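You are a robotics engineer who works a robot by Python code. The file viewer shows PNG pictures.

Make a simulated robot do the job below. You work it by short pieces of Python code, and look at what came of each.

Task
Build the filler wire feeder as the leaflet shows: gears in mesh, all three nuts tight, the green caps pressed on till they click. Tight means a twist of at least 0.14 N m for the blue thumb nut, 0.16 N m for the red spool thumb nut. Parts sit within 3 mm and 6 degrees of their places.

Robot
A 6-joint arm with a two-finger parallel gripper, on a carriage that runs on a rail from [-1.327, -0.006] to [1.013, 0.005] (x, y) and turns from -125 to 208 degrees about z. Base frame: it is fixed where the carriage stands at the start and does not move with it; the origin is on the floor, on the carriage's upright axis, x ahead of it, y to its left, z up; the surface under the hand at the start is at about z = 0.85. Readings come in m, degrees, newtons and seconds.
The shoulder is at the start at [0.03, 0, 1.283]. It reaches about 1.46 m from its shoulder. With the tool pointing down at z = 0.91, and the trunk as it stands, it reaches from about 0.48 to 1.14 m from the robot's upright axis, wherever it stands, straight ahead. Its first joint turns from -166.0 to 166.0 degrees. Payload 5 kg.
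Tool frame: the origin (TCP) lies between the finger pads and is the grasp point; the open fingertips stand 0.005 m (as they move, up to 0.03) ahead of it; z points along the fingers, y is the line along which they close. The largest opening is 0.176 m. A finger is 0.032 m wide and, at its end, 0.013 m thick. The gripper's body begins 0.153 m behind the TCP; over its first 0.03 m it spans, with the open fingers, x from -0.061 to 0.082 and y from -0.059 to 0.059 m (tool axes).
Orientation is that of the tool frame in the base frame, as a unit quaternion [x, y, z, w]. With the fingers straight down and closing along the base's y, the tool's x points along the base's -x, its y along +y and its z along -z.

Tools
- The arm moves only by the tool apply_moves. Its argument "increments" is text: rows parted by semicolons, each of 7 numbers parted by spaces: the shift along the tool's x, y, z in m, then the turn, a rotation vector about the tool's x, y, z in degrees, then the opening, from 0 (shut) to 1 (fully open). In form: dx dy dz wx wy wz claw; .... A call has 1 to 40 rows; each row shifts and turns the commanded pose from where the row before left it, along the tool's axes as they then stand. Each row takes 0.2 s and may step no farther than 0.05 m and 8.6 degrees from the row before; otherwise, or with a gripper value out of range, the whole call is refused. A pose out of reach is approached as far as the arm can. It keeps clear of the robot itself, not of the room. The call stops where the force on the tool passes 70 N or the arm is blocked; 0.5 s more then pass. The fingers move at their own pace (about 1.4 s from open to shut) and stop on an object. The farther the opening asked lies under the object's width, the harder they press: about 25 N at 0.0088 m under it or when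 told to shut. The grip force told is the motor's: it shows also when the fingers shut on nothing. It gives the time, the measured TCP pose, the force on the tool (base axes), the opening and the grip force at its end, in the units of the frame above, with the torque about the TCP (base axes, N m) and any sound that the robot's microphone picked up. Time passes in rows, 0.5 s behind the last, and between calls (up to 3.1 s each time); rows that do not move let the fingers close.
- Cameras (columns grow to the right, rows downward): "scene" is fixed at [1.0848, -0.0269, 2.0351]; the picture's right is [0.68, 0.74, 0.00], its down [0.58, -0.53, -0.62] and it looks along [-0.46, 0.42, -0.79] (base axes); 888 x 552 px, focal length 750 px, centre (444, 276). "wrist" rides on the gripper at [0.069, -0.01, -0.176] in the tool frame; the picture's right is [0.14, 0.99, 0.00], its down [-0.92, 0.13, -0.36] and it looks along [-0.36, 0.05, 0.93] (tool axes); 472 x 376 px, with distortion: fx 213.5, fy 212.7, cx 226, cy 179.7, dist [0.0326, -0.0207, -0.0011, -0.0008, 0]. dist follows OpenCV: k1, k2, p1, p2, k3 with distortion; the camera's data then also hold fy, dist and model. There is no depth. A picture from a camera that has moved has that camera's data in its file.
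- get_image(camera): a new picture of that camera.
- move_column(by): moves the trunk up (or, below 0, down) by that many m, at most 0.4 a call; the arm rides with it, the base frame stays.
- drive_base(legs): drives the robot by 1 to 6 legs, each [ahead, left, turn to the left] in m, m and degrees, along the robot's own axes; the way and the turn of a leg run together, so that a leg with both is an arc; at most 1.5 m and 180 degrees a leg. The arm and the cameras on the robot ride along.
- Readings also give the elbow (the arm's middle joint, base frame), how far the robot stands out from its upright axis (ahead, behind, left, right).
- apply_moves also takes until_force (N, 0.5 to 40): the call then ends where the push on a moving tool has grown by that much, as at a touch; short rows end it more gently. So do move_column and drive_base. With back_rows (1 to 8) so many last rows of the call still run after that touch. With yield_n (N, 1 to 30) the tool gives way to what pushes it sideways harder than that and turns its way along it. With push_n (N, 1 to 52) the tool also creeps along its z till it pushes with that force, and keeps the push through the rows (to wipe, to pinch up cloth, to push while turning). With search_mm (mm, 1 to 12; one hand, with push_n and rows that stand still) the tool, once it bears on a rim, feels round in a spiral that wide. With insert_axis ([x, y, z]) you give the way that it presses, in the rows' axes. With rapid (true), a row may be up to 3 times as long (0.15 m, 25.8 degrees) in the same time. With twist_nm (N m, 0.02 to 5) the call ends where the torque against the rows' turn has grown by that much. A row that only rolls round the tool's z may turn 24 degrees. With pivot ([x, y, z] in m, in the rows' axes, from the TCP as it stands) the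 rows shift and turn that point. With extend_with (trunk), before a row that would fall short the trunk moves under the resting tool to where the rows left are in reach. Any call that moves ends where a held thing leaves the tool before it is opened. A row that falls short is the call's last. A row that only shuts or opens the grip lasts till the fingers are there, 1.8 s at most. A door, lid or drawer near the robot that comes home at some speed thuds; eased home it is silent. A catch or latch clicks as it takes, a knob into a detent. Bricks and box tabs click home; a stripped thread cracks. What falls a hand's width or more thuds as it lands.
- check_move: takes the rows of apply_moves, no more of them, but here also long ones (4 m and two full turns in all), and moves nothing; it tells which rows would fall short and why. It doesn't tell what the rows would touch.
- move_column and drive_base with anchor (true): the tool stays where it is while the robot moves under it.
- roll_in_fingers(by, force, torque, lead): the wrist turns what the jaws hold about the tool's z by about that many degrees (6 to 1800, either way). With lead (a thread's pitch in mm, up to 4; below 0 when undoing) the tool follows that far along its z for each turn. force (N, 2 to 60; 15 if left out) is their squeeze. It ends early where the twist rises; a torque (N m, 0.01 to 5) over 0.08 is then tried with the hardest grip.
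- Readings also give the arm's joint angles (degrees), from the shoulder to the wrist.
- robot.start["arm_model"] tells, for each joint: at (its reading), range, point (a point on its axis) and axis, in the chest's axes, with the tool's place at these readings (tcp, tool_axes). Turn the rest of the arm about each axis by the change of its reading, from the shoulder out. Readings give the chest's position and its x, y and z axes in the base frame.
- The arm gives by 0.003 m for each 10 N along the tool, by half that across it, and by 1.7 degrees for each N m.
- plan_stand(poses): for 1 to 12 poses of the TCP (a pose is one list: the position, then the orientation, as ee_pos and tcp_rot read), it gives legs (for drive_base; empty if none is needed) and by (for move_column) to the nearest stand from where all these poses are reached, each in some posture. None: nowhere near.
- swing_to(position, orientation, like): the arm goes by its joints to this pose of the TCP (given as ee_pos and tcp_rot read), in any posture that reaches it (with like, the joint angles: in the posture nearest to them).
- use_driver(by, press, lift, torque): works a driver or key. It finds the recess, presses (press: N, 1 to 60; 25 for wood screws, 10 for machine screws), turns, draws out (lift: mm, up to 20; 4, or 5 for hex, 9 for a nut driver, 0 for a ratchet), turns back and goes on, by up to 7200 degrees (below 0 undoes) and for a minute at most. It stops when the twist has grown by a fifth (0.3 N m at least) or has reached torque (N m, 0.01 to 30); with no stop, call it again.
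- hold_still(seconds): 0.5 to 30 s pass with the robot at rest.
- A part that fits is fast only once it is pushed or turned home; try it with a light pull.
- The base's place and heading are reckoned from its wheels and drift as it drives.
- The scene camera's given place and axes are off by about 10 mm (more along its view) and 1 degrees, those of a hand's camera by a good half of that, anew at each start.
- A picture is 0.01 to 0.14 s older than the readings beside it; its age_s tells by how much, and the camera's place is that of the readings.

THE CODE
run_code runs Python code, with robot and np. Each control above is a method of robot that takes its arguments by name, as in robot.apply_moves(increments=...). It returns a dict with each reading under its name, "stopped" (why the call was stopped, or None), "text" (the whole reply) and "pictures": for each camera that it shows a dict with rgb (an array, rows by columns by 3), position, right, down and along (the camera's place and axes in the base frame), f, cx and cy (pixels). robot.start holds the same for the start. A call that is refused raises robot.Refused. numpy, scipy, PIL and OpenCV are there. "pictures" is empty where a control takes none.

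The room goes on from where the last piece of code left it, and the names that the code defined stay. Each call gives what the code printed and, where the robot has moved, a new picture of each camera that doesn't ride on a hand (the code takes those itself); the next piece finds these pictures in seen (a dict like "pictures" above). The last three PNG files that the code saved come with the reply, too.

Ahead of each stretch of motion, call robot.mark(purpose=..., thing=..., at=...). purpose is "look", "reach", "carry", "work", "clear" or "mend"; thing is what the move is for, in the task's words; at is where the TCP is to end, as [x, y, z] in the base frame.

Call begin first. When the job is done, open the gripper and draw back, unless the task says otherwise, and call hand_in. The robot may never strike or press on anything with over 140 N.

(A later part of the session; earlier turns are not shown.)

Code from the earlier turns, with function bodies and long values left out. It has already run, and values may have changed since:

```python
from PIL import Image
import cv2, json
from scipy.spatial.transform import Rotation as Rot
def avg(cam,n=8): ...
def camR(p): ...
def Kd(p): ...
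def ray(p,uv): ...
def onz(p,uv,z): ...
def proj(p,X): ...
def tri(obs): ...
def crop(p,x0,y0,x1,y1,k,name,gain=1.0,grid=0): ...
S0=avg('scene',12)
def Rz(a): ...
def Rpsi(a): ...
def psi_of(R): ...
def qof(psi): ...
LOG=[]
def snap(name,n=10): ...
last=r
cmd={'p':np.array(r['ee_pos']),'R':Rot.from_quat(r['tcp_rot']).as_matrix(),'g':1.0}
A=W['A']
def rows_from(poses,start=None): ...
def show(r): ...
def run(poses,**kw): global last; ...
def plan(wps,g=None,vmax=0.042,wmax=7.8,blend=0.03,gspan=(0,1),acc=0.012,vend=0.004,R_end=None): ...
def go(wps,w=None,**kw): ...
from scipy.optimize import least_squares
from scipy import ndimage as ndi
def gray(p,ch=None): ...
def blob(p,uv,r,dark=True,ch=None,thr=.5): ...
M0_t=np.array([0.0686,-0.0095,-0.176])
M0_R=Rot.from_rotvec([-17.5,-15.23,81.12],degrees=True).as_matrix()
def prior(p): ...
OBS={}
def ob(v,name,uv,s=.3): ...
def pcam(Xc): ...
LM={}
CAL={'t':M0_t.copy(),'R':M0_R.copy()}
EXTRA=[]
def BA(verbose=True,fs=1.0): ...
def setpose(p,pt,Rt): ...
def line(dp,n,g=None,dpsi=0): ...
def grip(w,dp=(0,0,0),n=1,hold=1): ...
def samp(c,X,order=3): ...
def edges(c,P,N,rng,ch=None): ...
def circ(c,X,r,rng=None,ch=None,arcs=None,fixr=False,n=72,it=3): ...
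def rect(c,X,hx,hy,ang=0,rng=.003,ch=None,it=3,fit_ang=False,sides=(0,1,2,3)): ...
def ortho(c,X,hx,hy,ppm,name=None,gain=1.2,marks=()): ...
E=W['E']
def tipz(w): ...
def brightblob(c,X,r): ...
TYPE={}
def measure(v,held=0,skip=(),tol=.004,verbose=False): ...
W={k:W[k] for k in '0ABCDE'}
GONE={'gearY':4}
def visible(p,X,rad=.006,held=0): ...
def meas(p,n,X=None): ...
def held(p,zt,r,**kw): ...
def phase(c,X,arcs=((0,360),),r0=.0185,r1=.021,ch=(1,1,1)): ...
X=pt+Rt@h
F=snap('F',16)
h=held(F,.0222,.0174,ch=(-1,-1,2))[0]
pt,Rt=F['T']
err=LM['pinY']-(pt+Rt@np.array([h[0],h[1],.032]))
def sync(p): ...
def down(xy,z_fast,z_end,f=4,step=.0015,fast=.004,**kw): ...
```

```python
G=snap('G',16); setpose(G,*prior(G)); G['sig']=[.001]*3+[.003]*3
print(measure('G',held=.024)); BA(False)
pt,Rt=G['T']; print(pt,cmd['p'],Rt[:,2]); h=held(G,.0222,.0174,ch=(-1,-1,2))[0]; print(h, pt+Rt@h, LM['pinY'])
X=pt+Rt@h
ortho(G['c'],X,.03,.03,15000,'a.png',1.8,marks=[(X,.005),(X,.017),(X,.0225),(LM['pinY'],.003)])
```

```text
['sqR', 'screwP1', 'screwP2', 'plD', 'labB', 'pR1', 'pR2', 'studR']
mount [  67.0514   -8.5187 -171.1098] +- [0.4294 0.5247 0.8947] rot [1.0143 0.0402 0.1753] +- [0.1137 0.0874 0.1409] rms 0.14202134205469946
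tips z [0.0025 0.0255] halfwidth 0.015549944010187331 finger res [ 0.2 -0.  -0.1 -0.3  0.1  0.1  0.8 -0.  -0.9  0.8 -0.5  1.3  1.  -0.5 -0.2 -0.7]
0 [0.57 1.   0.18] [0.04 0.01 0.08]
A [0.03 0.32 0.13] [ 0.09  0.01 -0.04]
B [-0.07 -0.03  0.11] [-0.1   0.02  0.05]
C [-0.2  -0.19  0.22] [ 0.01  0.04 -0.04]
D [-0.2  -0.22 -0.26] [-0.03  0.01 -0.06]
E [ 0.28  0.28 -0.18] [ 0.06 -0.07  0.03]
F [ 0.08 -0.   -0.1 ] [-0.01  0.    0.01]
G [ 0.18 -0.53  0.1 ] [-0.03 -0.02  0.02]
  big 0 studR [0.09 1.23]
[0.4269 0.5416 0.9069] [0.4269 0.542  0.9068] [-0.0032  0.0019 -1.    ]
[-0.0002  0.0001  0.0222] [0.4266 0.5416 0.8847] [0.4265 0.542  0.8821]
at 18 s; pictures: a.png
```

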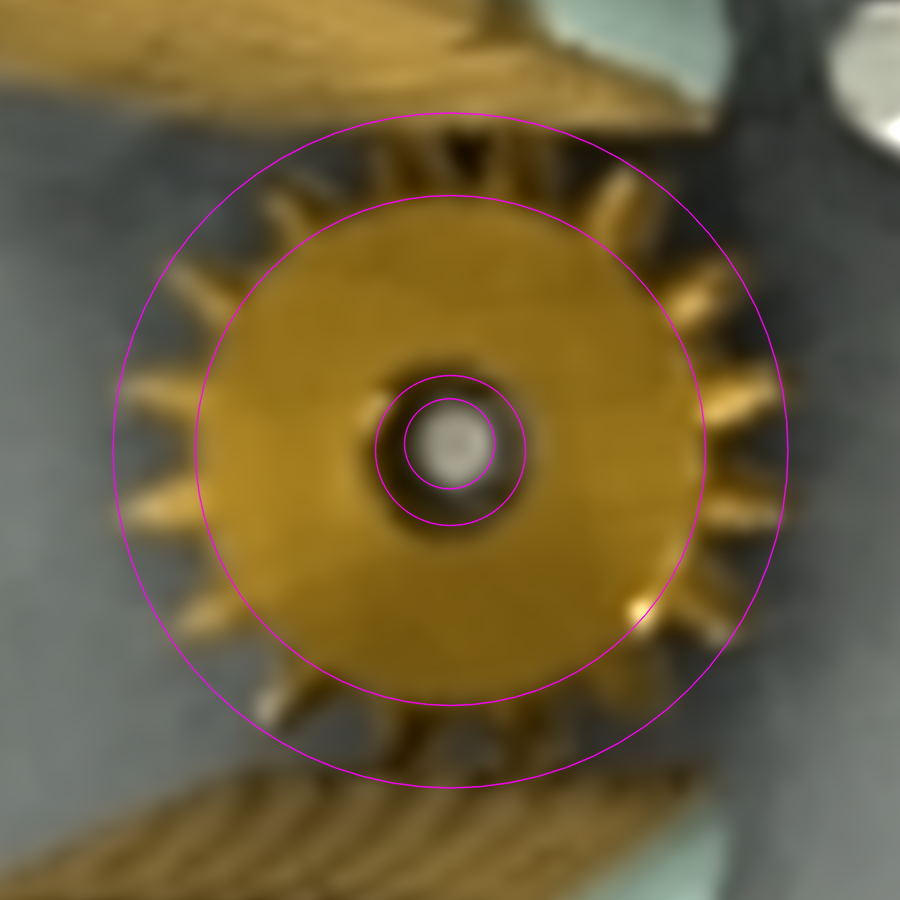

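```python
robot.mark(purpose='carry',thing='yellow gear',at=[0.4271,0.5425,0.898])
cmd['p']=np.array([0.4269,0.542,0.9068])
r=down(cmd['p']+[0.0003,0.0006,0],0.9067,0.894,f=6,step=.0015)
```

```text
t 20.4 pos [0.4265, 0.5427, 0.8984] psi 179.54 zax [-0.006  0.    -1.   ] F [0.4, -0.1, 0.4] T [-0.04, -0.01, -0.01] w 0.0442 gf 23.7 stop stopped in row 9: the force on the tool changed by as much as was asked; the commanded pose now lies on the row's line, as far along as the tool got
   > joints allow a turn about the tool's z of: [290.0, -70.0]
   > stopped in row 9: the force on the tool changed by as much as was asked; the commanded pose now lies on the row's line, as far along as the tool got
   meas-cmd mm [-0.7  0.1  4.4]
   stop z 0.8984 0.8983
at 20 s; pictures: scene
```

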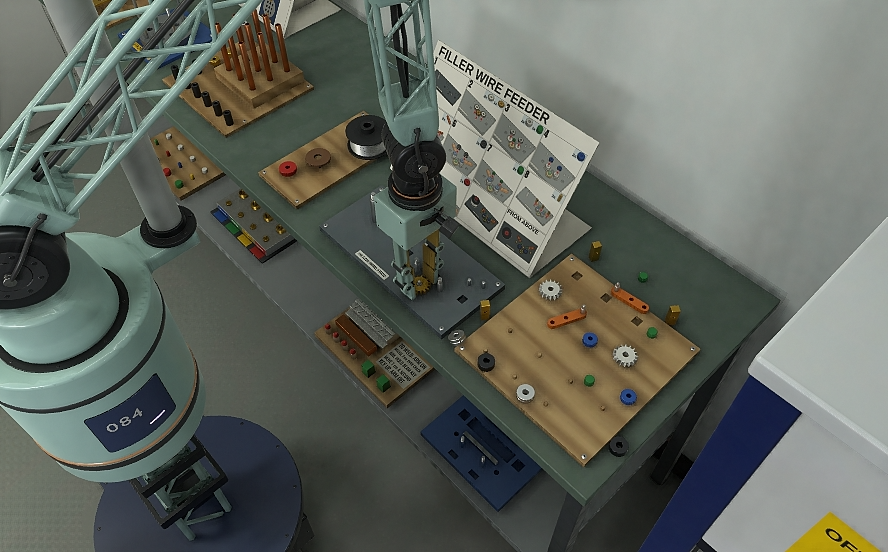

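```python
def loc(p,held=0,skip=(),passes=2,sig=(.0012,.003),quiet=False):
    """pose of one picture from the map"""
    v=p['name']; pp,PR=prior(p); setpose(p,pp,PR)
    for it in range(passes):
        for k in [k for k in OBS if k[0]==v]: del OBS[k]
        got=measure(v,held,skip)
        X=np.array([LM[n] for n in got]); uv=np.array([OBS[(v,n)][0] for n in got]); sg=np.array([OBS[(v,n)][1] for n in got])
        def res(x):
            Rt=Rot.from_rotvec(x[3:]).as_matrix()@PR; pt=pp+x[:3]
            e=(pcam((X-(pt+Rt@CAL['t']))@(Rt@CAL['R']))-uv)/sg[:,None] if len(got) else np.zeros(0)
            return np.r_[e.ravel(),x[:3]/sig[0],x[3:]/sig[1]]
        s=least_squares(res,np.zeros(6),x_scale=.001,loss='soft_l1')
        setpose(p,pp+s.x[:3],Rot.from_rotvec(s.x[3:]).as_matrix()@PR)
    pt,Rt=p['T']
    if not quiet: print(v,len(got),got,'rms %.2f'%np.sqrt((s.fun[:-6]**2).mean() if len(got) else 0),'\n  pose',pt,'psi %.2f'%psi_of(Rt),'zax',Rt[:,2],'pose-cmd',np.round((pt-cmd['p'])*1000,2))
    return p
def look(name,held=0,n=14,**kw): return loc(snap(name,n),held,**kw)
def gone(n): GONE[n]=len(W)
robot.mark(purpose='clear',thing='yellow gear',at=[0.427,0.5425,0.95])
grip(0.055)
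Hh=look('H',.024)
X,r_,q=circ(Hh['c'],[0.427,0.5425,0.876],.0174,ch=(-1,-1,2)); print(X,r_,q,phase(Hh['c'],X,ch=(1,1,-2)))
Xp=brightblob(Hh['c'],LM['pinY'],.003); print(Xp); ob('H','pinY',proj(Hh['c'],Xp),.35)
ortho(Hh['c'],X,.035,.035,12000,'a.png',1.8,marks=[(X,.005),(X,.0174),(X,.0225)])
for v in 'BCD': print(v,phase(W[v]['c'],LM['gearW1']))
print(phase(A['c'],LM['gearW2']),phase(E['c'],LM['gearW2']))
# scene camera from the map
SOBS={'screwT1':(583.3,456.7),'screwT2':(692.3,348.7),'screwT3':(461.7,348),'screwT4':(571.7,258.7),'screwP1':(441,327.8),'screwP2':(497.5,283.5),'sqL':(407.6,252.8),'sqR':(461.9,298.8),'sqT1':(576.5,275.3),'sqT2':(605.7,297.5),'sqT3':(636.5,320.7),'gearW1':(550.3,288.4),'gearW2':(625.2,354.2),'blue1':(589.7,338),'blue2':(628.2,395.3)}
def mkcam(p,x):
    R=Rot.from_rotvec(x[3:]).as_matrix()@camR(p); c=dict(p); c.pop('spl',None); c.update(position=p['position']+x[:3],right=R[:,0],down=R[:,1],along=R[:,2]); return c
s=least_squares(lambda x:np.r_[(proj(mkcam(S0,x),[LM[n] for n in SOBS])-np.array(list(SOBS.values()))).ravel()/.4,x[:3]/.015,x[3:]/.02],np.zeros(6),x_scale=.01)
SX=s.x; SC=mkcam(S0,SX); print(SX,np.round(s.fun[:-6]*.4,1))
print('leaflet BR',onz(SC,(530,277.5),.851),'BL',onz(SC,(390,168),.851),'back',onz(SC,(591.5,227),.851))
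v=ray(SC,(599,142))[0]; xr=onz(SC,(530,277.5),.851)[0]; print('top',SC['position']+v*(xr-SC['position'][0])/v[0])
```

```text
t 20.9 pos [0.4265, 0.5427, 0.8983] psi 179.66 zax [-0.006  0.    -1.   ] F [-0.5, -0.8, 1.1] T [0.02, 0.01, 0.01] w 0.0551 gf 0.1 stop None
   > mean force: [0.43, -0.23, -0.02]
   > joints allow a turn about the tool's z of: [290.0, -70.0]
   meas-cmd mm [-0.7  0.1 -0. ]
H 8 ['sqR', 'screwP1', 'screwP2', 'plD', 'labB', 'pR1', 'pR2', 'studR'] rms 0.40 
  pose [0.4269 0.5422 0.898 ] psi 179.80 zax [-0.0047 -0.0009 -1.    ] pose-cmd [-0.3  -0.41 -0.29]
[0.4268 0.5421 0.876 ] 0.017340040495205263 0.12581379352721042 (np.float64(11.52941816975839), np.float64(13.963810974736985))
[0.4274 0.5419 0.8821]
B (np.float64(20.596405521452983), np.float64(59.87747576729926))
C (np.float64(20.067092803872708), np.float64(49.33256799803245))
D (np.float64(19.977328610632735), np.float64(51.306479427084916))
(np.float64(14.709748346698612), np.float64(22.388511753448658)) (np.float64(15.215320798001454), np.float64(32.63407978903848))
[ 0.0065  0.0168 -0.007  -0.0103 -0.0109 -0.0044] [-0.3 -0.9 -0.6 -0.2 -0.3 -0.1 -0.4 -0.4 -0.2  0.3  0.   0.1  0.  -0.1  0.   0.   0.2  0.2  0.2  0.   0.2  0.2  0.1 -0.1  0.1  0.1  0.4  0.3  0.6  0.6]
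leaflet BR [0.551  0.7241 0.851 ] BL [0.1301 0.7202 0.851 ] back [0.5478 0.9143 0.851 ]
top [0.551  0.8666 1.1189]
at 21 s; pictures: scene, a.png
```

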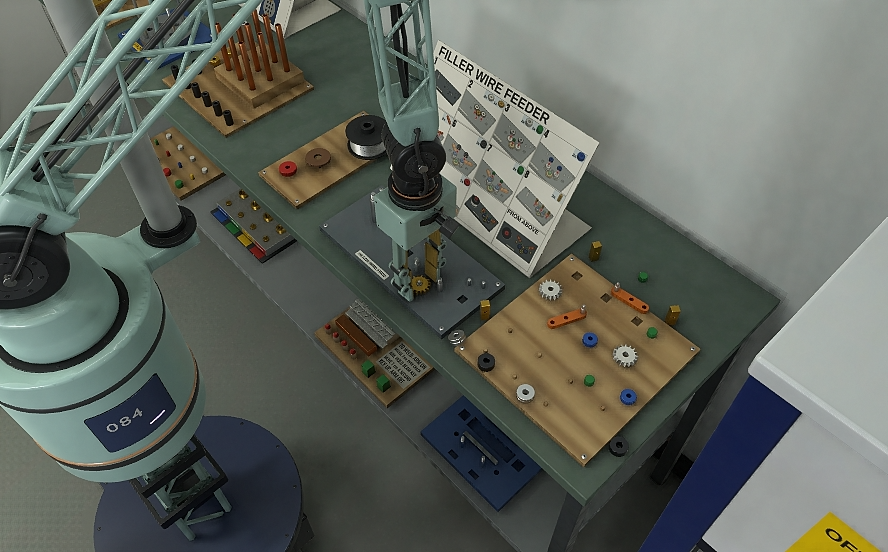

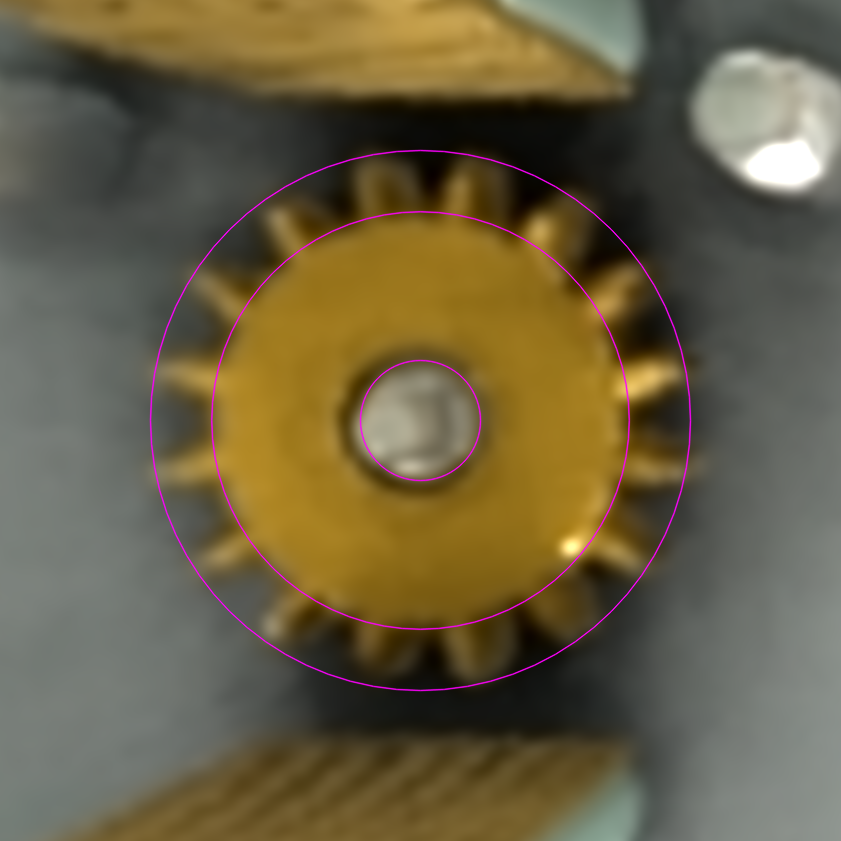

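```python
sync(Hh)
OBS.pop(('H','pinY'),None)
robot.mark(purpose='reach',thing='white gear',at=[0.6048,0.7207,0.8937])
gx,gy=LM['gearW1'][:2]
go([([0.4269,0.5422,0.958],180),([gx,gy,0.958],166.5),([gx,gy,0.8937],166.5)],w=0.056,blend=.03)
I=look('I',.0)
X,r_,q=circ(I['c'],LM['gearW1'],.0174,ch=(-1,-1,-1)); print(X,r_,q,phase(I['c'],X))
crop(I,0,0,472,376,3,'b.png',1.2,20)
tiles=[]
for v,n in [('E','studL'),('F','studL'),('G','studL'),('0','studL'),('F','studR'),('G','studR'),('H','studR'),('0','studR')]:
    tiles.append(ortho(W[v]['c'],LM[n],.012,.012,14000,gain=1.1,marks=[(LM[n],.004)]))
Image.fromarray(np.vstack([np.hstack(tiles[:4]),np.hstack(tiles[4:])])).save('a.png')
```

```text
t 24.0 pos [0.6058, 0.7212, 0.8945] psi 166.33 zax [-0.004   0.0005 -1.    ] F [0.4, 0.7, -0.7] T [-0.03, -0.02, 0.0] w 0.0551 gf 0.0 stop None
   > joints allow a turn about the tool's z of: [270.0, -70.0]
   meas-cmd mm [0.9 0.3 0.8]
I 8 ['sqT2', 'screwT3', 'screwP1', 'gearW1', 'L1a', 'L1b', 'L2b', 'roll1'] rms 0.94 
  pose [0.6062 0.7216 0.895 ] psi 166.36 zax [-0.0032 -0.0082 -1.    ] pose-cmd [1.3  0.73 1.31]
[0.6047 0.7212 0.8713] 0.01710633776247236 0.16638198326295656 (np.float64(20.01483355585939), np.float64(36.91551897920432))
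at 24 s; pictures: scene, b.png, a.png
```

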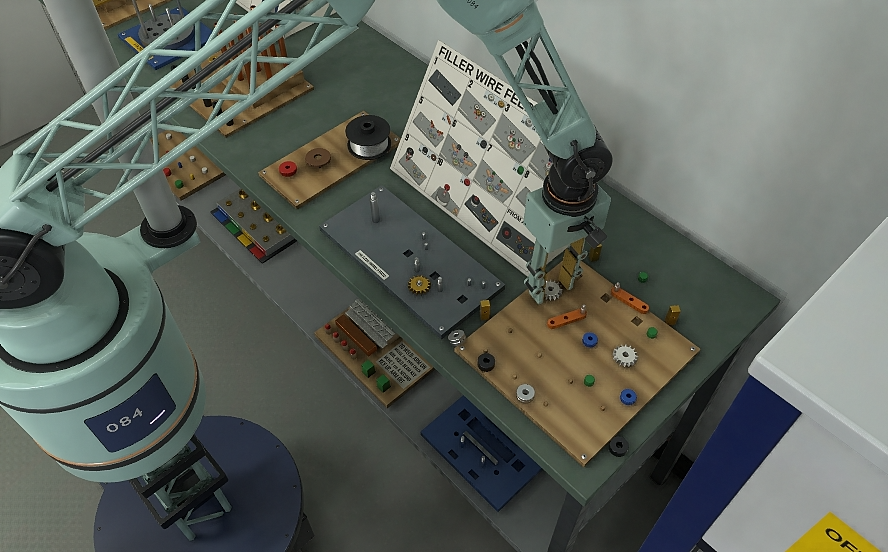

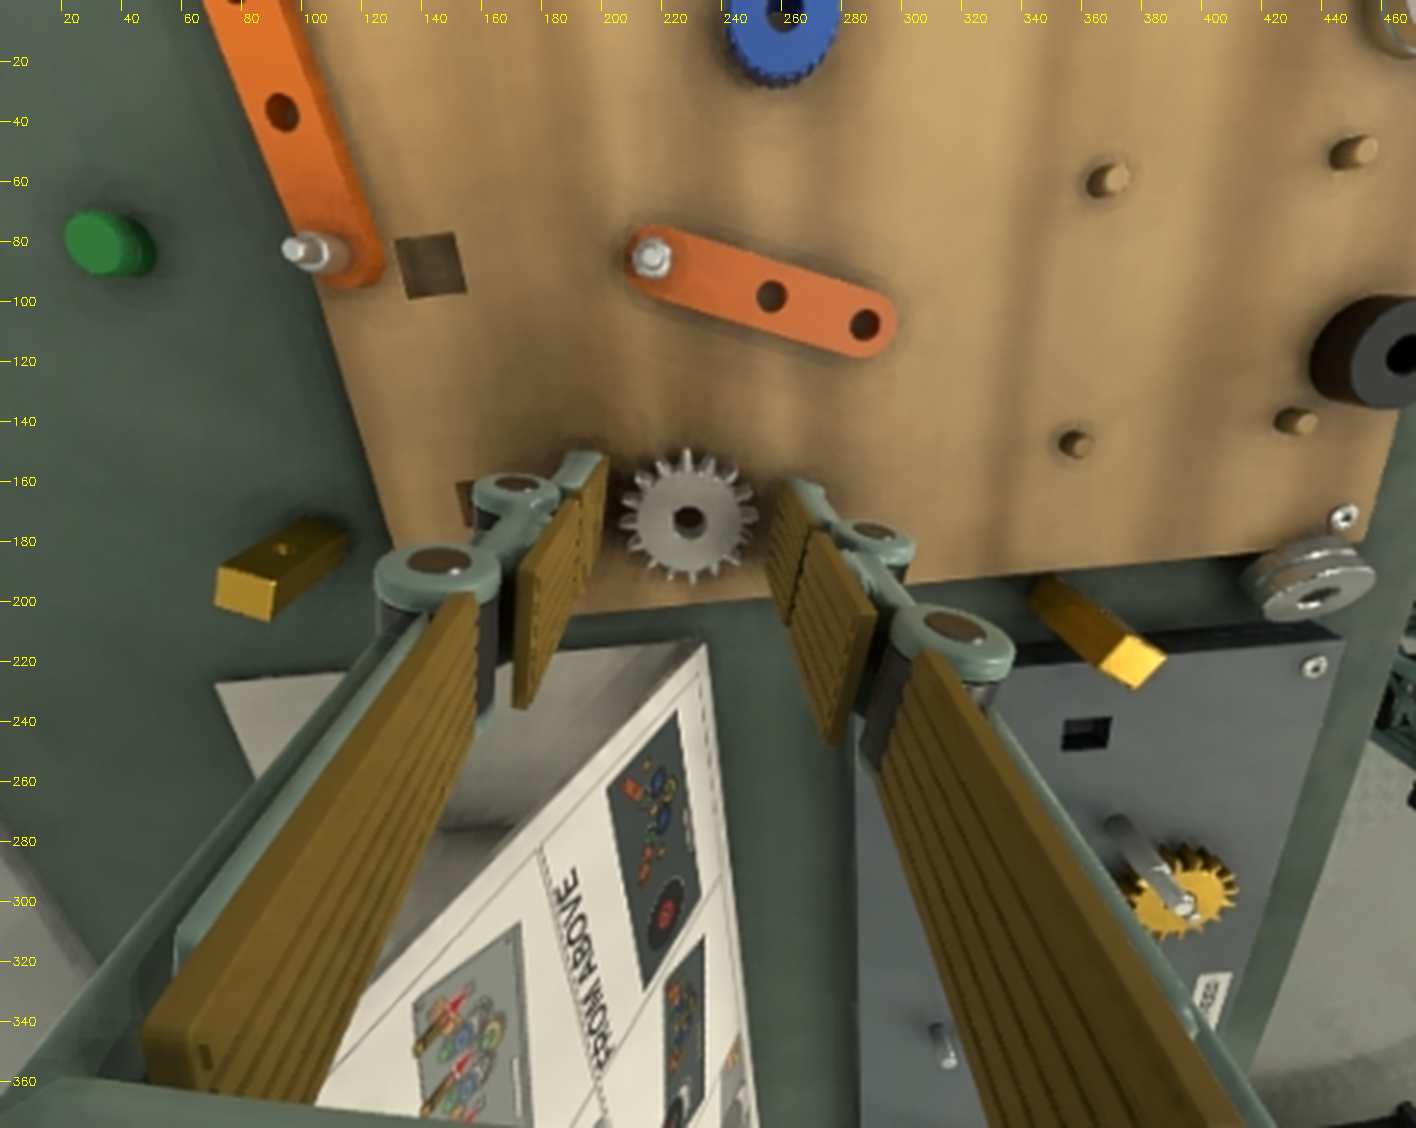

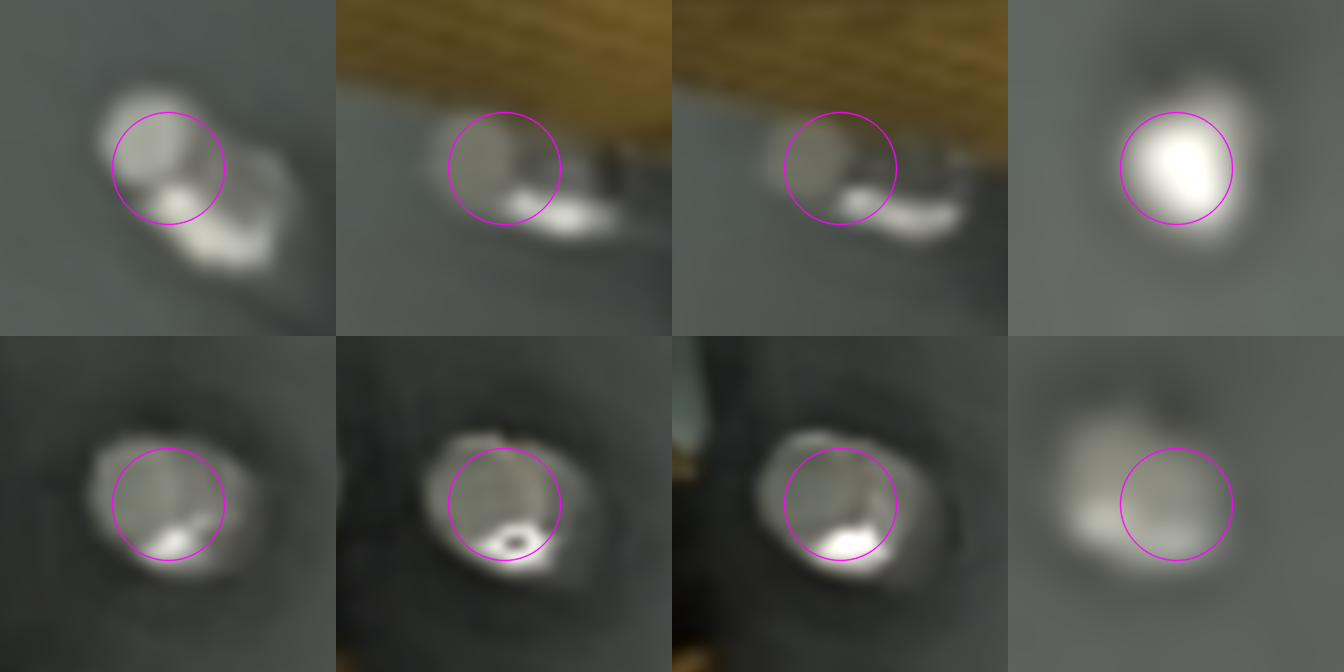

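```python
man={('E','studL'):(-1.3,2.1),('F','studL'):(-1.9,.7),('G','studL'):(-2.0,.8),('0','studL'):(0,0),('F','studR'):(-1.4,.6),('G','studR'):(-1.4,.6),('H','studR'):(-1.3,.7),('0','studR'):(-1.8,1.0)}
for (v,n),d in man.items(): ob(v,n,proj(W[v]['c'],LM[n]+np.r_[d,0]/1000),.4 if v!='0' else .5)
for n in ('studL','studR'): TYPE.pop(n)
def design(X,t,R):
    u=X['sqR']-X['sqL']; u=u[:2]/np.linalg.norm(u[:2]); v=np.array([-u[1],u[0]]); m=(X['sqR']+X['sqL'])[:2]/2
    out=[]
    for a,b in [('studL','studR'),('pL1','pR1'),('pL2','pR2'),('pinY','pinY')]:
        out+=[((X[a]+X[b])[:2]/2-m)@u/.0002,(X[a]-X[b])[:2]@v/.0002]
    out.append((np.linalg.norm((X['studL']-X['pinY'])[:2])-.0401)/.0003)
    return np.array(out)
EXTRA[1:]=[design]
BA()
crop(I,330,180,472,330,8,'a.png',1.2,10)
```

```text
mount [  67.1179   -8.8984 -170.9222] +- [0.3748 0.4208 0.7908] rot [0.9002 0.0226 0.1977] +- [0.0894 0.0801 0.1153] rms 0.13390579496777025
tips z [0.0027 0.0257] halfwidth 0.015550657534731414 finger res [ 0.2 -0.1 -0.1 -0.4  0.   0.2  0.8  0.1 -0.9  0.8 -0.5  1.3  1.  -0.5 -0.2 -0.7]
0 [0.56 0.63 0.19] [0.02 0.02 0.07]
A [0.   0.11 0.11] [ 0.04  0.01 -0.04]
B [-0.1  -0.04  0.02] [-0.11  0.02  0.05]
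C [-0.2  -0.08  0.17] [-0.01  0.06 -0.05]
D [-0.2  -0.12 -0.31] [-0.05  0.03 -0.07]
E [ 0.32  0.35 -0.23] [ 0.08 -0.11  0.04]
F [ 0.1  0.3 -0.2] [0.02 0.02 0.03]
G [ 0.2  -0.27  0.07] [-0.01 -0.02  0.04]
H [ 0.02 -0.45 -0.26] [-0.05  0.02 -0.01]
I [-0.03 -0.    0.69] [-0.12  0.01 -0.02]
sqL [0.3485 0.5816 0.8657]; sqR [0.5045 0.5826 0.8657]; sqT1 [0.6149 0.7884 0.8615]; sqT2 [0.6881 0.7889 0.8615]; screwT2 [0.8693 0.8137 0.863 ]; screwT3 [0.582  0.5071 0.8628]; screwP1 [0.5267 0.5069 0.8667]; screwP2 [0.526  0.6575 0.8668]; gearW1 [0.6049 0.721  0.8713]; gearW2 [0.796  0.7099 0.8713]; gearY [0.7191 0.5885 0.8713]; L1a [0.6595 0.6655 0.8716]; L1b [0.67   0.6914 0.8716]; L2a [0.7546 0.8174 0.8716]; L2b [0.7266 0.8142 0.8716]; blue1 [0.7326 0.6859 0.8775]; blue2 [0.8544 0.6446 0.8775]; blk1 [0.6359 0.5157 0.8752]; blk2 [0.8998 0.5675 0.8612]; roll1 [0.5576 0.5158 0.8685]; roll2 [0.7271 0.5208 0.8753]; trA [0.5744 0.4981 0.8615]; trB [0.8812 0.5003 0.8615]; trC [0.8801 0.8258 0.8615]; trD [0.5699 0.8237 0.8615]; plC [0.5359 0.6678 0.8658]; plD [0.537  0.4978 0.8657]; labA [0.367  0.5097 0.8657]; labB [0.2767 0.509  0.8658]; pinY [0.4266 0.5424 0.8817]; studL [0.3935 0.5654 0.9026]; pL1 [0.3644 0.6161 0.8803]; pL2 [0.3407 0.6307 0.8803]; pR1 [0.4881 0.6169 0.8803]; pR2 [0.5116 0.6319 0.8803]; studR [0.46   0.5657 0.9026]; sqT3 [0.762  0.7893 0.8615]; screwT4 [0.5798 0.8123 0.8629];
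at 24 s; pictures: a.png
```

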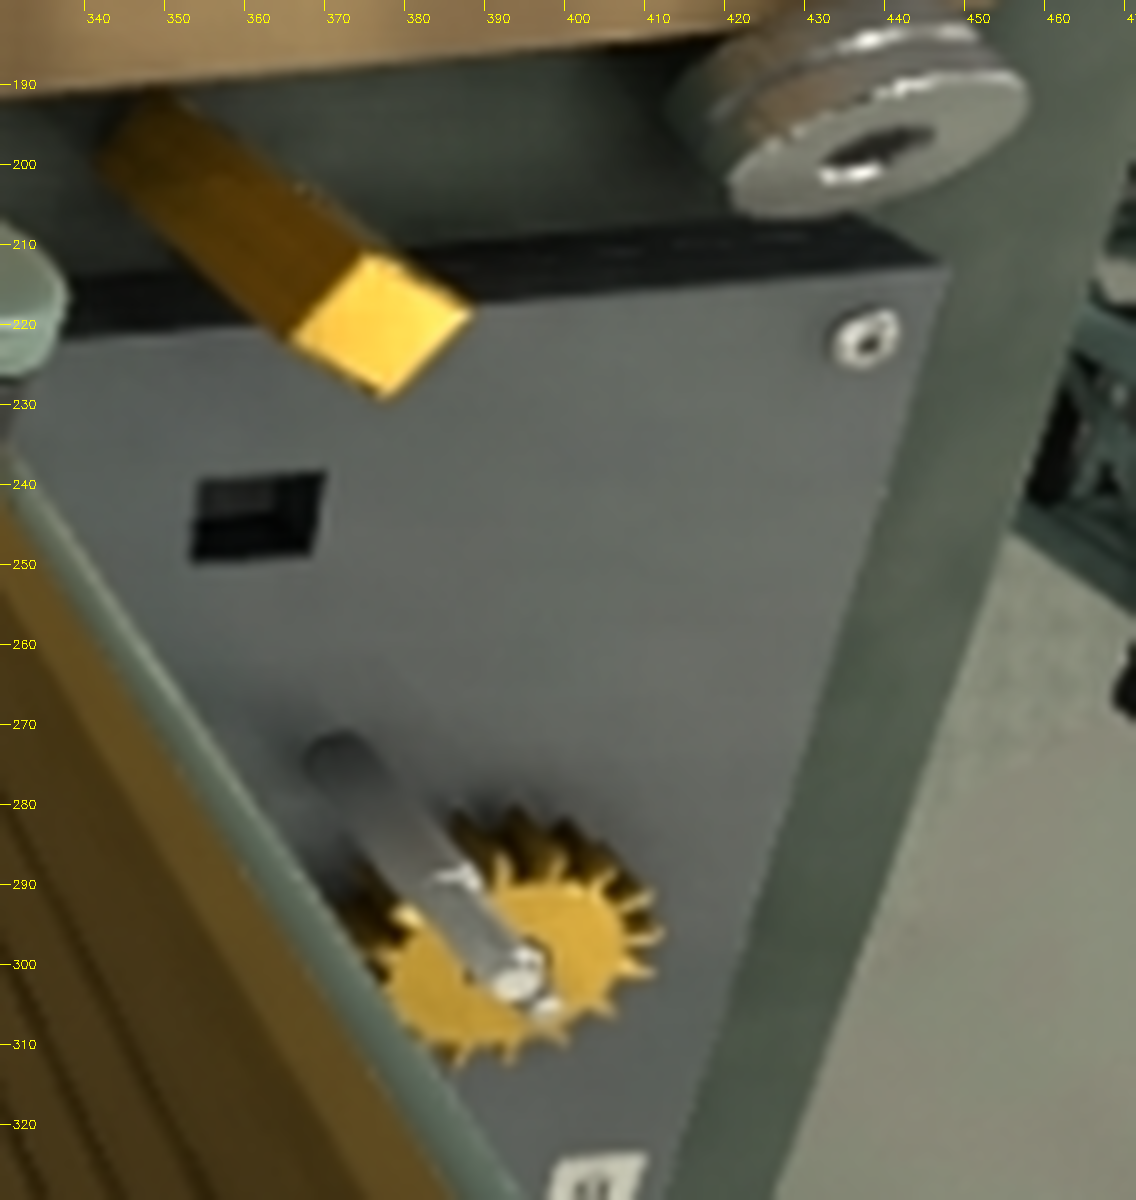

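```python
ob('I','studR',(393.8,301.8),.4); ob('I','pinY',(397.5,305.2),.4)
import io,contextlib
def qBA():
    with contextlib.redirect_stdout(io.StringIO()) as f: BA(False)
    print('\n'.join(l for l in f.getvalue().split('\n') if l.startswith(('mount','  big'))))
qBA(); print([(n,LM[n]) for n in('pinY','studL','studR')],I['T'][0],cmd['p'])
sync(I); gone('gearW1')
grip(0.033,dp=np.r_[LM['gearW1'][:2],0.8937]-cmd['p'],hold=2)
J=look('J',.024)
zt=J['T'][0][2]-.8713; print(zt)
h,r_,q=held(J,zt,.0172,ch=(-1,-1,-1)); print(h,r_,q,held(J,zt,.0055,ch=(1,1,1)))
ph=phase(J['c'],J['T'][0]+J['T'][1]@h)[0]; tp=(ph-psi_of(J['T'][1]))%22.5; print(ph,tp)
def mesh_psi(stud,tp,near,py=11.5):
    d=LM[stud]-LM['pinY']; th=np.degrees(np.arctan2(d[1],d[0])); want=2*th-py+11.25-tp
    return near+((want-near+11.25)%22.5-11.25)
ps=mesh_psi('studL',tp,145.5); print(ps)
assert last['width']>.04
tgt=LM['studL']-Rpsi(ps)@np.r_[h[:2],0]; tgt[2]=0.9026+zt+.01+.005
robot.mark(purpose='carry',thing='white gear',at=[tgt[0],tgt[1],0.898])
go([(np.r_[cmd['p'][:2],.962],166.5),(np.r_[tgt[:2],.962],ps),(tgt,ps)],blend=.025)
K=look('K',.024); print(held(K,zt,.0172,ch=(-1,-1,-1)))
crop(K,0,0,472,376,3,'b.png',1.2,20)
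```

```text
mount [  67.0681   -8.8708 -170.9316] +- [0.3648 0.4142 0.7884] rot [0.9064 0.033  0.1923] +- [0.088  0.0782 0.1148] rms 0.13575924789584481
[('pinY', array([0.4268, 0.5421, 0.8827])), ('studL', array([0.3937, 0.5653, 0.9031])), ('studR', array([0.46  , 0.5657, 0.903 ]))] [0.6062 0.7214 0.895 ] [0.6049 0.7209 0.8937]
t 24.8 pos [0.6047, 0.7209, 0.8943] psi 166.33 zax [-0.004   0.0005 -1.    ] F [1.0, -0.5, 0.0] T [-0.03, 0.0, 0.02] w 0.0439 gf 24.3 stop None
   > mean force: [-0.29, 0.11, -0.25]
   > joints allow a turn about the tool's z of: [270.0, -70.0]
   meas-cmd mm [-0.2 -0.1  0.6]
J 7 ['sqT2', 'screwT3', 'screwP1', 'L1a', 'L1b', 'L2b', 'roll1'] rms 1.63 
  pose [0.6055 0.7207 0.8935] psi 166.36 zax [-0.0025 -0.0017 -1.    ] pose-cmd [ 0.56 -0.28 -0.23]
0.022165868631345953
[-0.0009  0.0003  0.0222] 0.01705089511007031 0.1283565110839719 (array([-0.0012,  0.0005,  0.0222]), np.float64(0.005641810367676863), 0.11882237395994107)
20.17763966169403 11.312995165154291
143.30470314119663
t 26.4 pos [0.5564, 0.6842, 0.9609] psi 161.00 zax [ 0.0013  0.0079 -1.    ] F [0.2, -0.7, 0.4] T [0.08, -0.05, -0.03] w 0.0334 gf 0.1 stop stopped in row 6: the held thing left the tool; the commanded pose is now the measured one
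   > joints allow a turn about the tool's z of: [270.0, -70.0]
   > stopped in row 6: the held thing left the tool; the commanded pose is now the measured one
   meas-cmd mm [161.8 119.2  21.1]
K 5 ['roll1', 'trA', 'trD', 'plD', 'labA'] rms 1.22 
  pose [0.5032 0.6452 0.9536] psi 155.17 zax [ 0.0009  0.0049 -1.    ] pose-cmd [108.59  80.23  13.87]
(array([0.0003, 0.0009, 0.0222]), np.float64(0.017118373625818997), 0.09472995724643188)
at 27 s; pictures: scene, b.png
```

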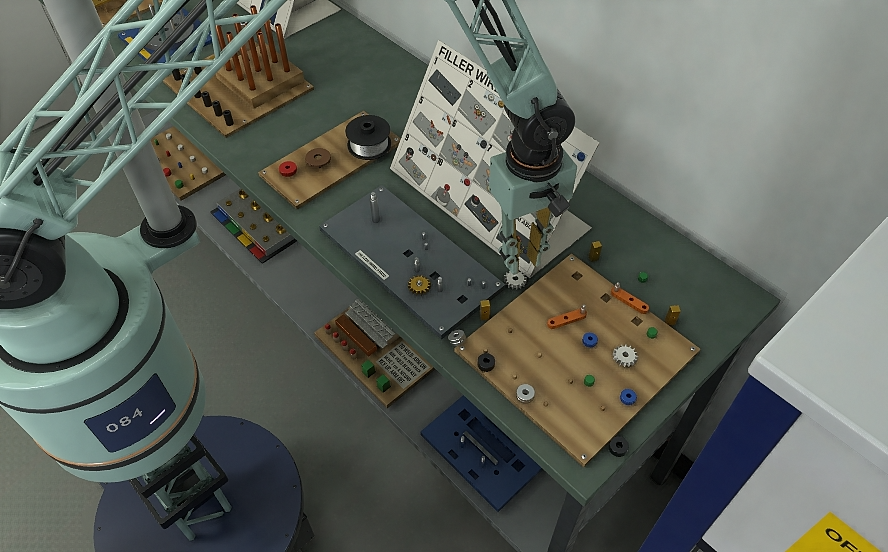

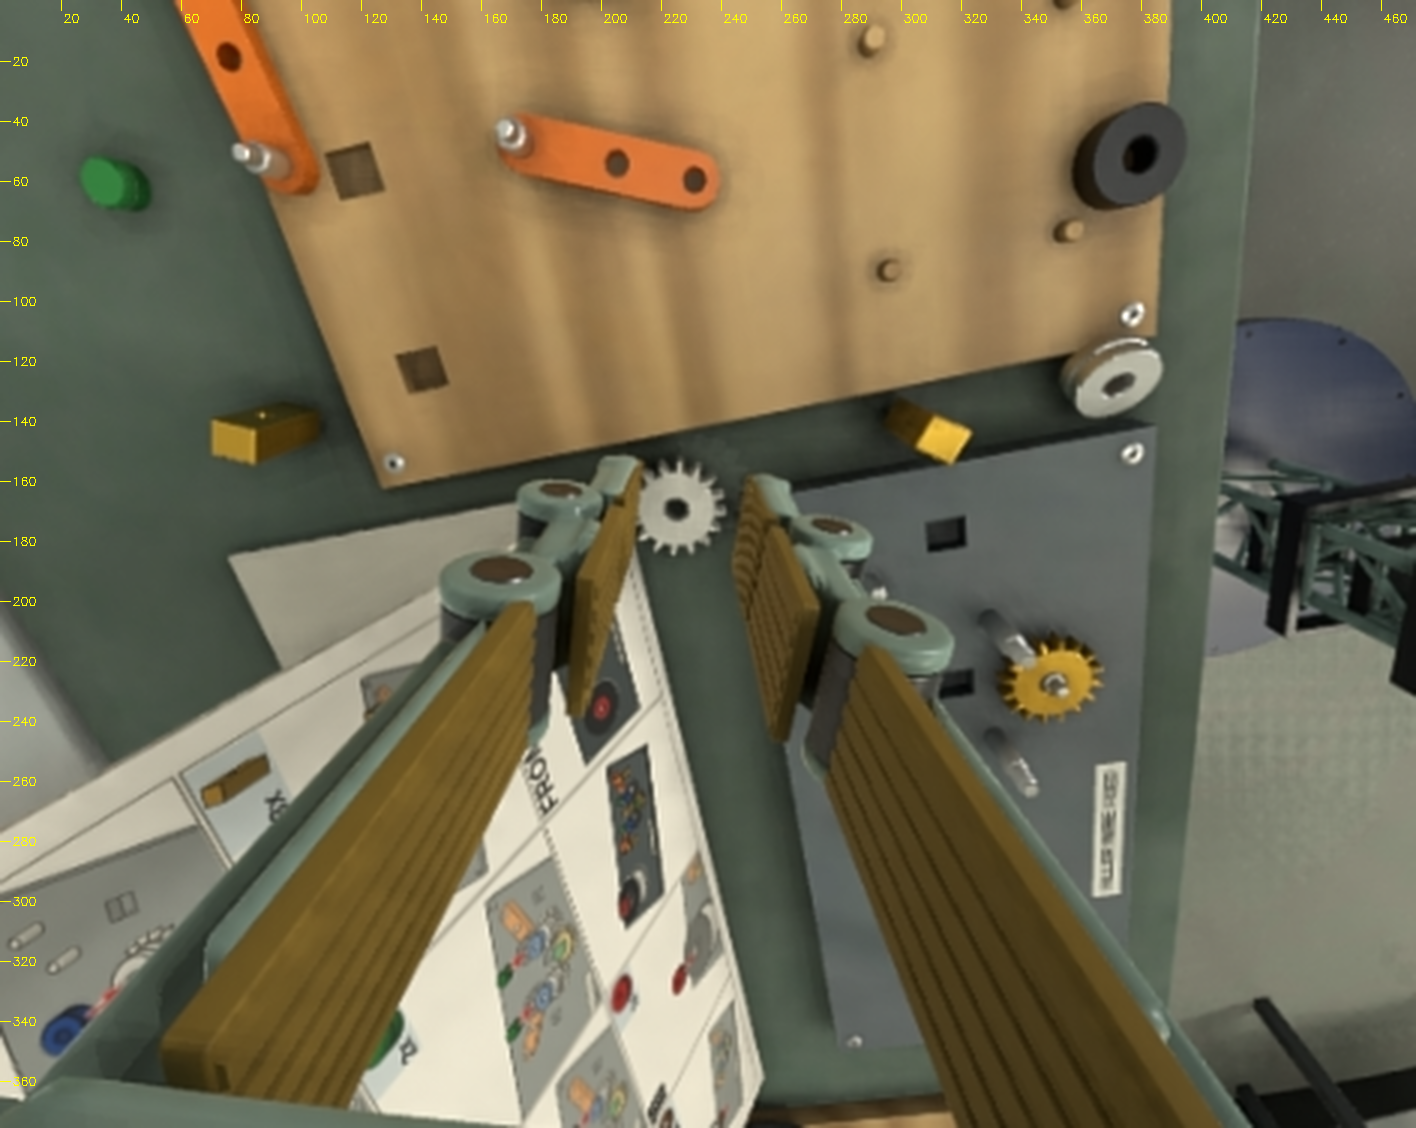

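```python
def adopt():
    """after a stop that made the measured pose the commanded one"""
    c=robot.get_image(camera='wrist')['pictures']['wrist']; Rc=camR(c)@M0_R.T
    cmd['R']=Rot.from_matrix([Rc,Rot.from_quat(last['tcp_rot']).as_matrix()]).mean().as_matrix()
    cmd['p']=(np.array(last['ee_pos'])+c['position']-Rc@M0_t)/2
    a=psi_of(cmd['R']); cmd['psi']=a+360*round((cmd['psi']-a)/360)
adopt(); K['cmd_p']=cmd['p'].copy(); K['cmd_R']=cmd['R'].copy(); K['sig']=[.001]*3+[.003]*3
loc(K); print(LOG[-1]['text'])
for k in [k for k in OBS if k[0]=='J']: print(k,np.round(proj(J['c'],LM[k[1]])-OBS[k][0],2))
tiles=[]
for p in (D if 'D' in globals() and isinstance(D,dict) else W['D'],J):
    a=np.clip(p['rgb'][135:215,185:275]*1.5,0,255).astype(np.uint8); tiles.append(cv2.resize(a,None,fx=8,fy=8,interpolation=cv2.INTER_LANCZOS4))
Image.fromarray(np.hstack(tiles)).save('a.png')
S2=avg('scene',6); SC2=mkcam(S2,SX); crop(S2,470,240,570,330,11,'b.png',1.3,10)
crop(K,190,135,270,205,13,'c.png',1.3,10)
```

```text
K 15 ['sqR', 'sqT1', 'sqT2', 'screwT3', 'screwT4', 'screwP1', 'L1a', 'L1b', 'L2b', 'blk1', 'roll1', 'trA', 'trD', 'plD', 'pinY'] rms 1.19 
  pose [0.5566 0.6861 0.9616] psi 161.21 zax [ 0.0053  0.0126 -0.9999] pose-cmd [-0.52  1.09  0.61]
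time_s: 26.4
ee_pos: [0.5564, 0.6842, 0.9609]
tcp_rot: [0.986, -0.165, 0.0, -0.004]
force: [0.2, -0.7, 0.4]
wrist_torque: [0.08, -0.05, -0.03]
width: 0.0334
grasp_force: 0.1
joint angles: [-65.1, 46.8, 0.0, 106.8, 0.3, 26.1, -96.4]
elbow: [0.4508, 0.4566, 1.6951]
joints allow a turn about the tool's z of: [270.0, -70.0]
trunk travel left (down, up): [-0.25, 0.1]
robot x, y, heading: [0.2052, 0.0003, -0.2]
stands out: [1.037, 1.765, 0.753, 0.247]
chest position: [0.2068, 0.0012, 1.2826]
chest axes: [[1.0, -0.002, 0.0007], [0.002, 1.0, 0.0004], [-0.0007, -0.0004, 1.0]]
stopped in row 6: the held thing left the tool; the commanded pose is now the measured one
('J', 'sqT2') [0.1  0.03]
('J', 'screwT3') [-0.16 -0.18]
('J', 'screwP1') [-0.54  0.05]
('J', 'L1a') [-0.11  0.01]
('J', 'L1b') [-0.05 -0.09]
('J', 'L2b') [-0.03 -0.01]
('J', 'roll1') [1.76 0.12]
at 27 s; pictures: a.png, b.png, c.png
```

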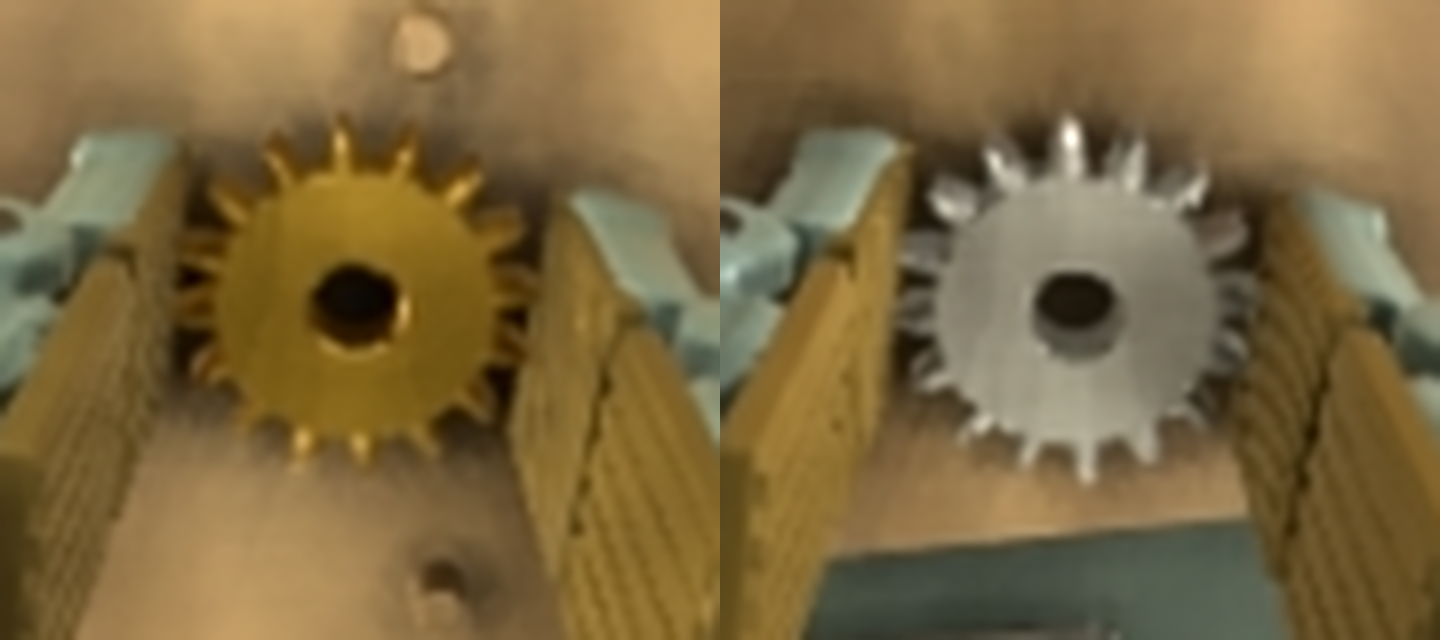

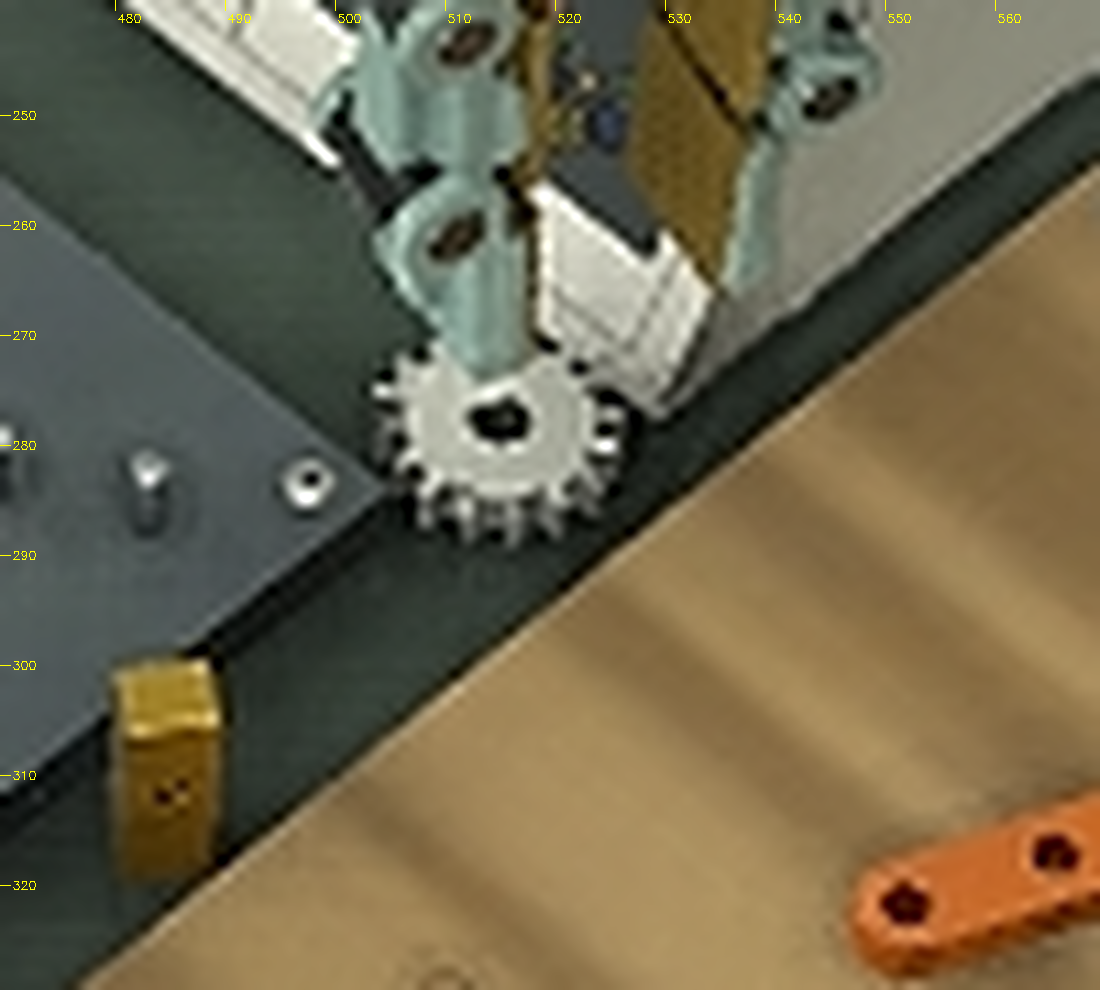

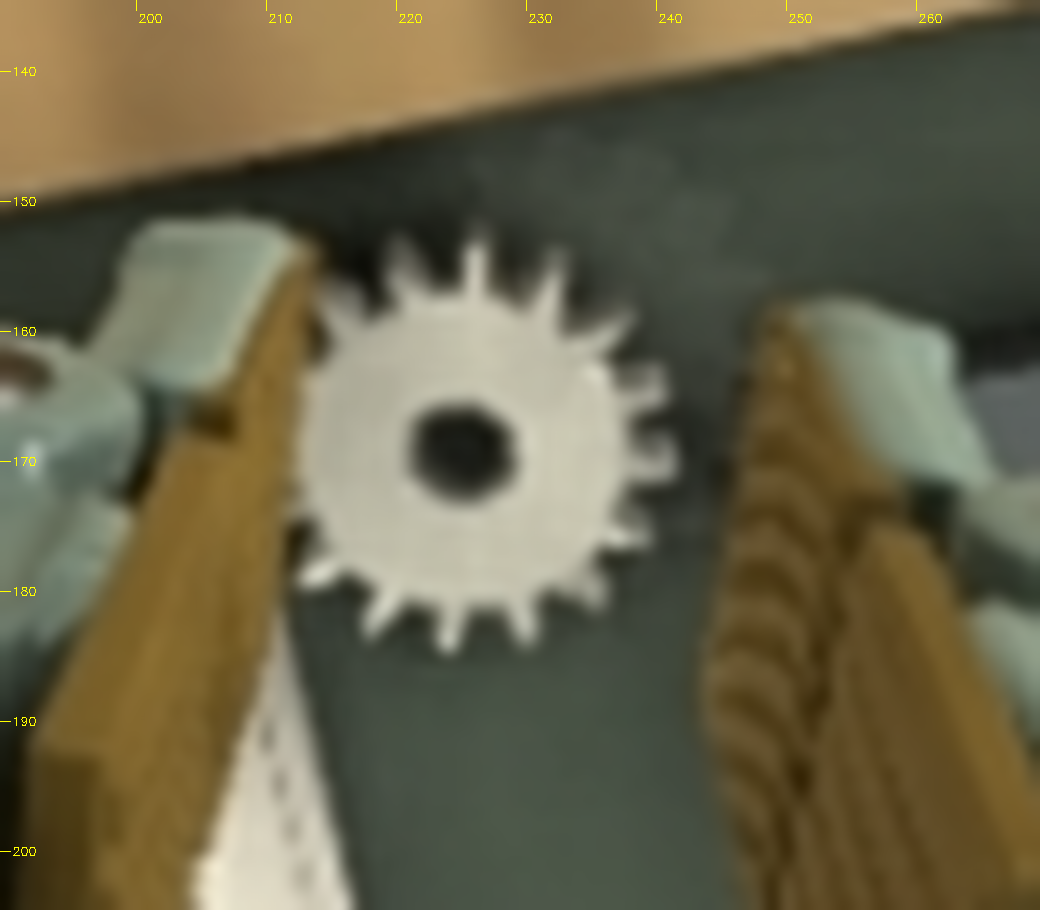

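```python
TYPE.pop('roll1'); 
for k in [k for k in OBS if k[1]=='roll1' and k[0] in 'IJK']: del OBS[k]
loc(K); qBA()
Xg,res=tri([(K['c'],(225.1,169.2)),(SC2,(514.9,277.9))]); print(Xg,res)
print('table z by guide foot', tri([(K['c'],(103.5,141)),(SC2,(598,260.5))]))
for z in (Xg[2],):
    a=ortho(K['c'],Xg,.06,.06,6000,gain=1.3,marks=[(Xg,.0171),(Xg,.0225),(Xg,.0055)]); b=ortho(SC2,Xg,.06,.06,6000,gain=1.3,marks=[(Xg,.0171),(Xg,.0225),(Xg,.0055)])
Image.fromarray(np.hstack([a,b])).save('a.png')
X2=LM['gearW2']; 
b=ortho(SC2,X2,.06,.06,6000,gain=1.3,marks=[(X2,.0171),(X2,.0225),(X2,.0055)]); a=ortho(W['A']['c'],[.545,.69,.851],.06,.06,6000,gain=1.3,marks=[(Xg,.0225)])
Image.fromarray(np.hstack([a,b])).save('b.png')
```

```text
K 14 ['sqR', 'sqT1', 'sqT2', 'screwT3', 'screwT4', 'screwP1', 'L1a', 'L1b', 'L2b', 'blk1', 'trA', 'trD', 'plD', 'pinY'] rms 1.04 
  pose [0.5566 0.6862 0.9617] psi 161.20 zax [ 0.0057  0.0121 -0.9999] pose-cmd [-0.59  1.13  0.68]
mount [  67.0163   -8.6921 -170.7257] +- [0.3445 0.3766 0.696 ] rot [0.9545 0.0386 0.2047] +- [0.0771 0.074  0.1051] rms 0.15312405678004964
  big K trA [ 0.02 -1.11]
[0.5356 0.6968 0.8589] [array([0.1, 0.2]), array([0.2, 0.1])]
table z by guide foot (array([0.6001, 0.8763, 0.8156]), [array([-3.4, -0. ]), array([-1.7,  1.3])])
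at 27 s; pictures: a.png, b.png
```

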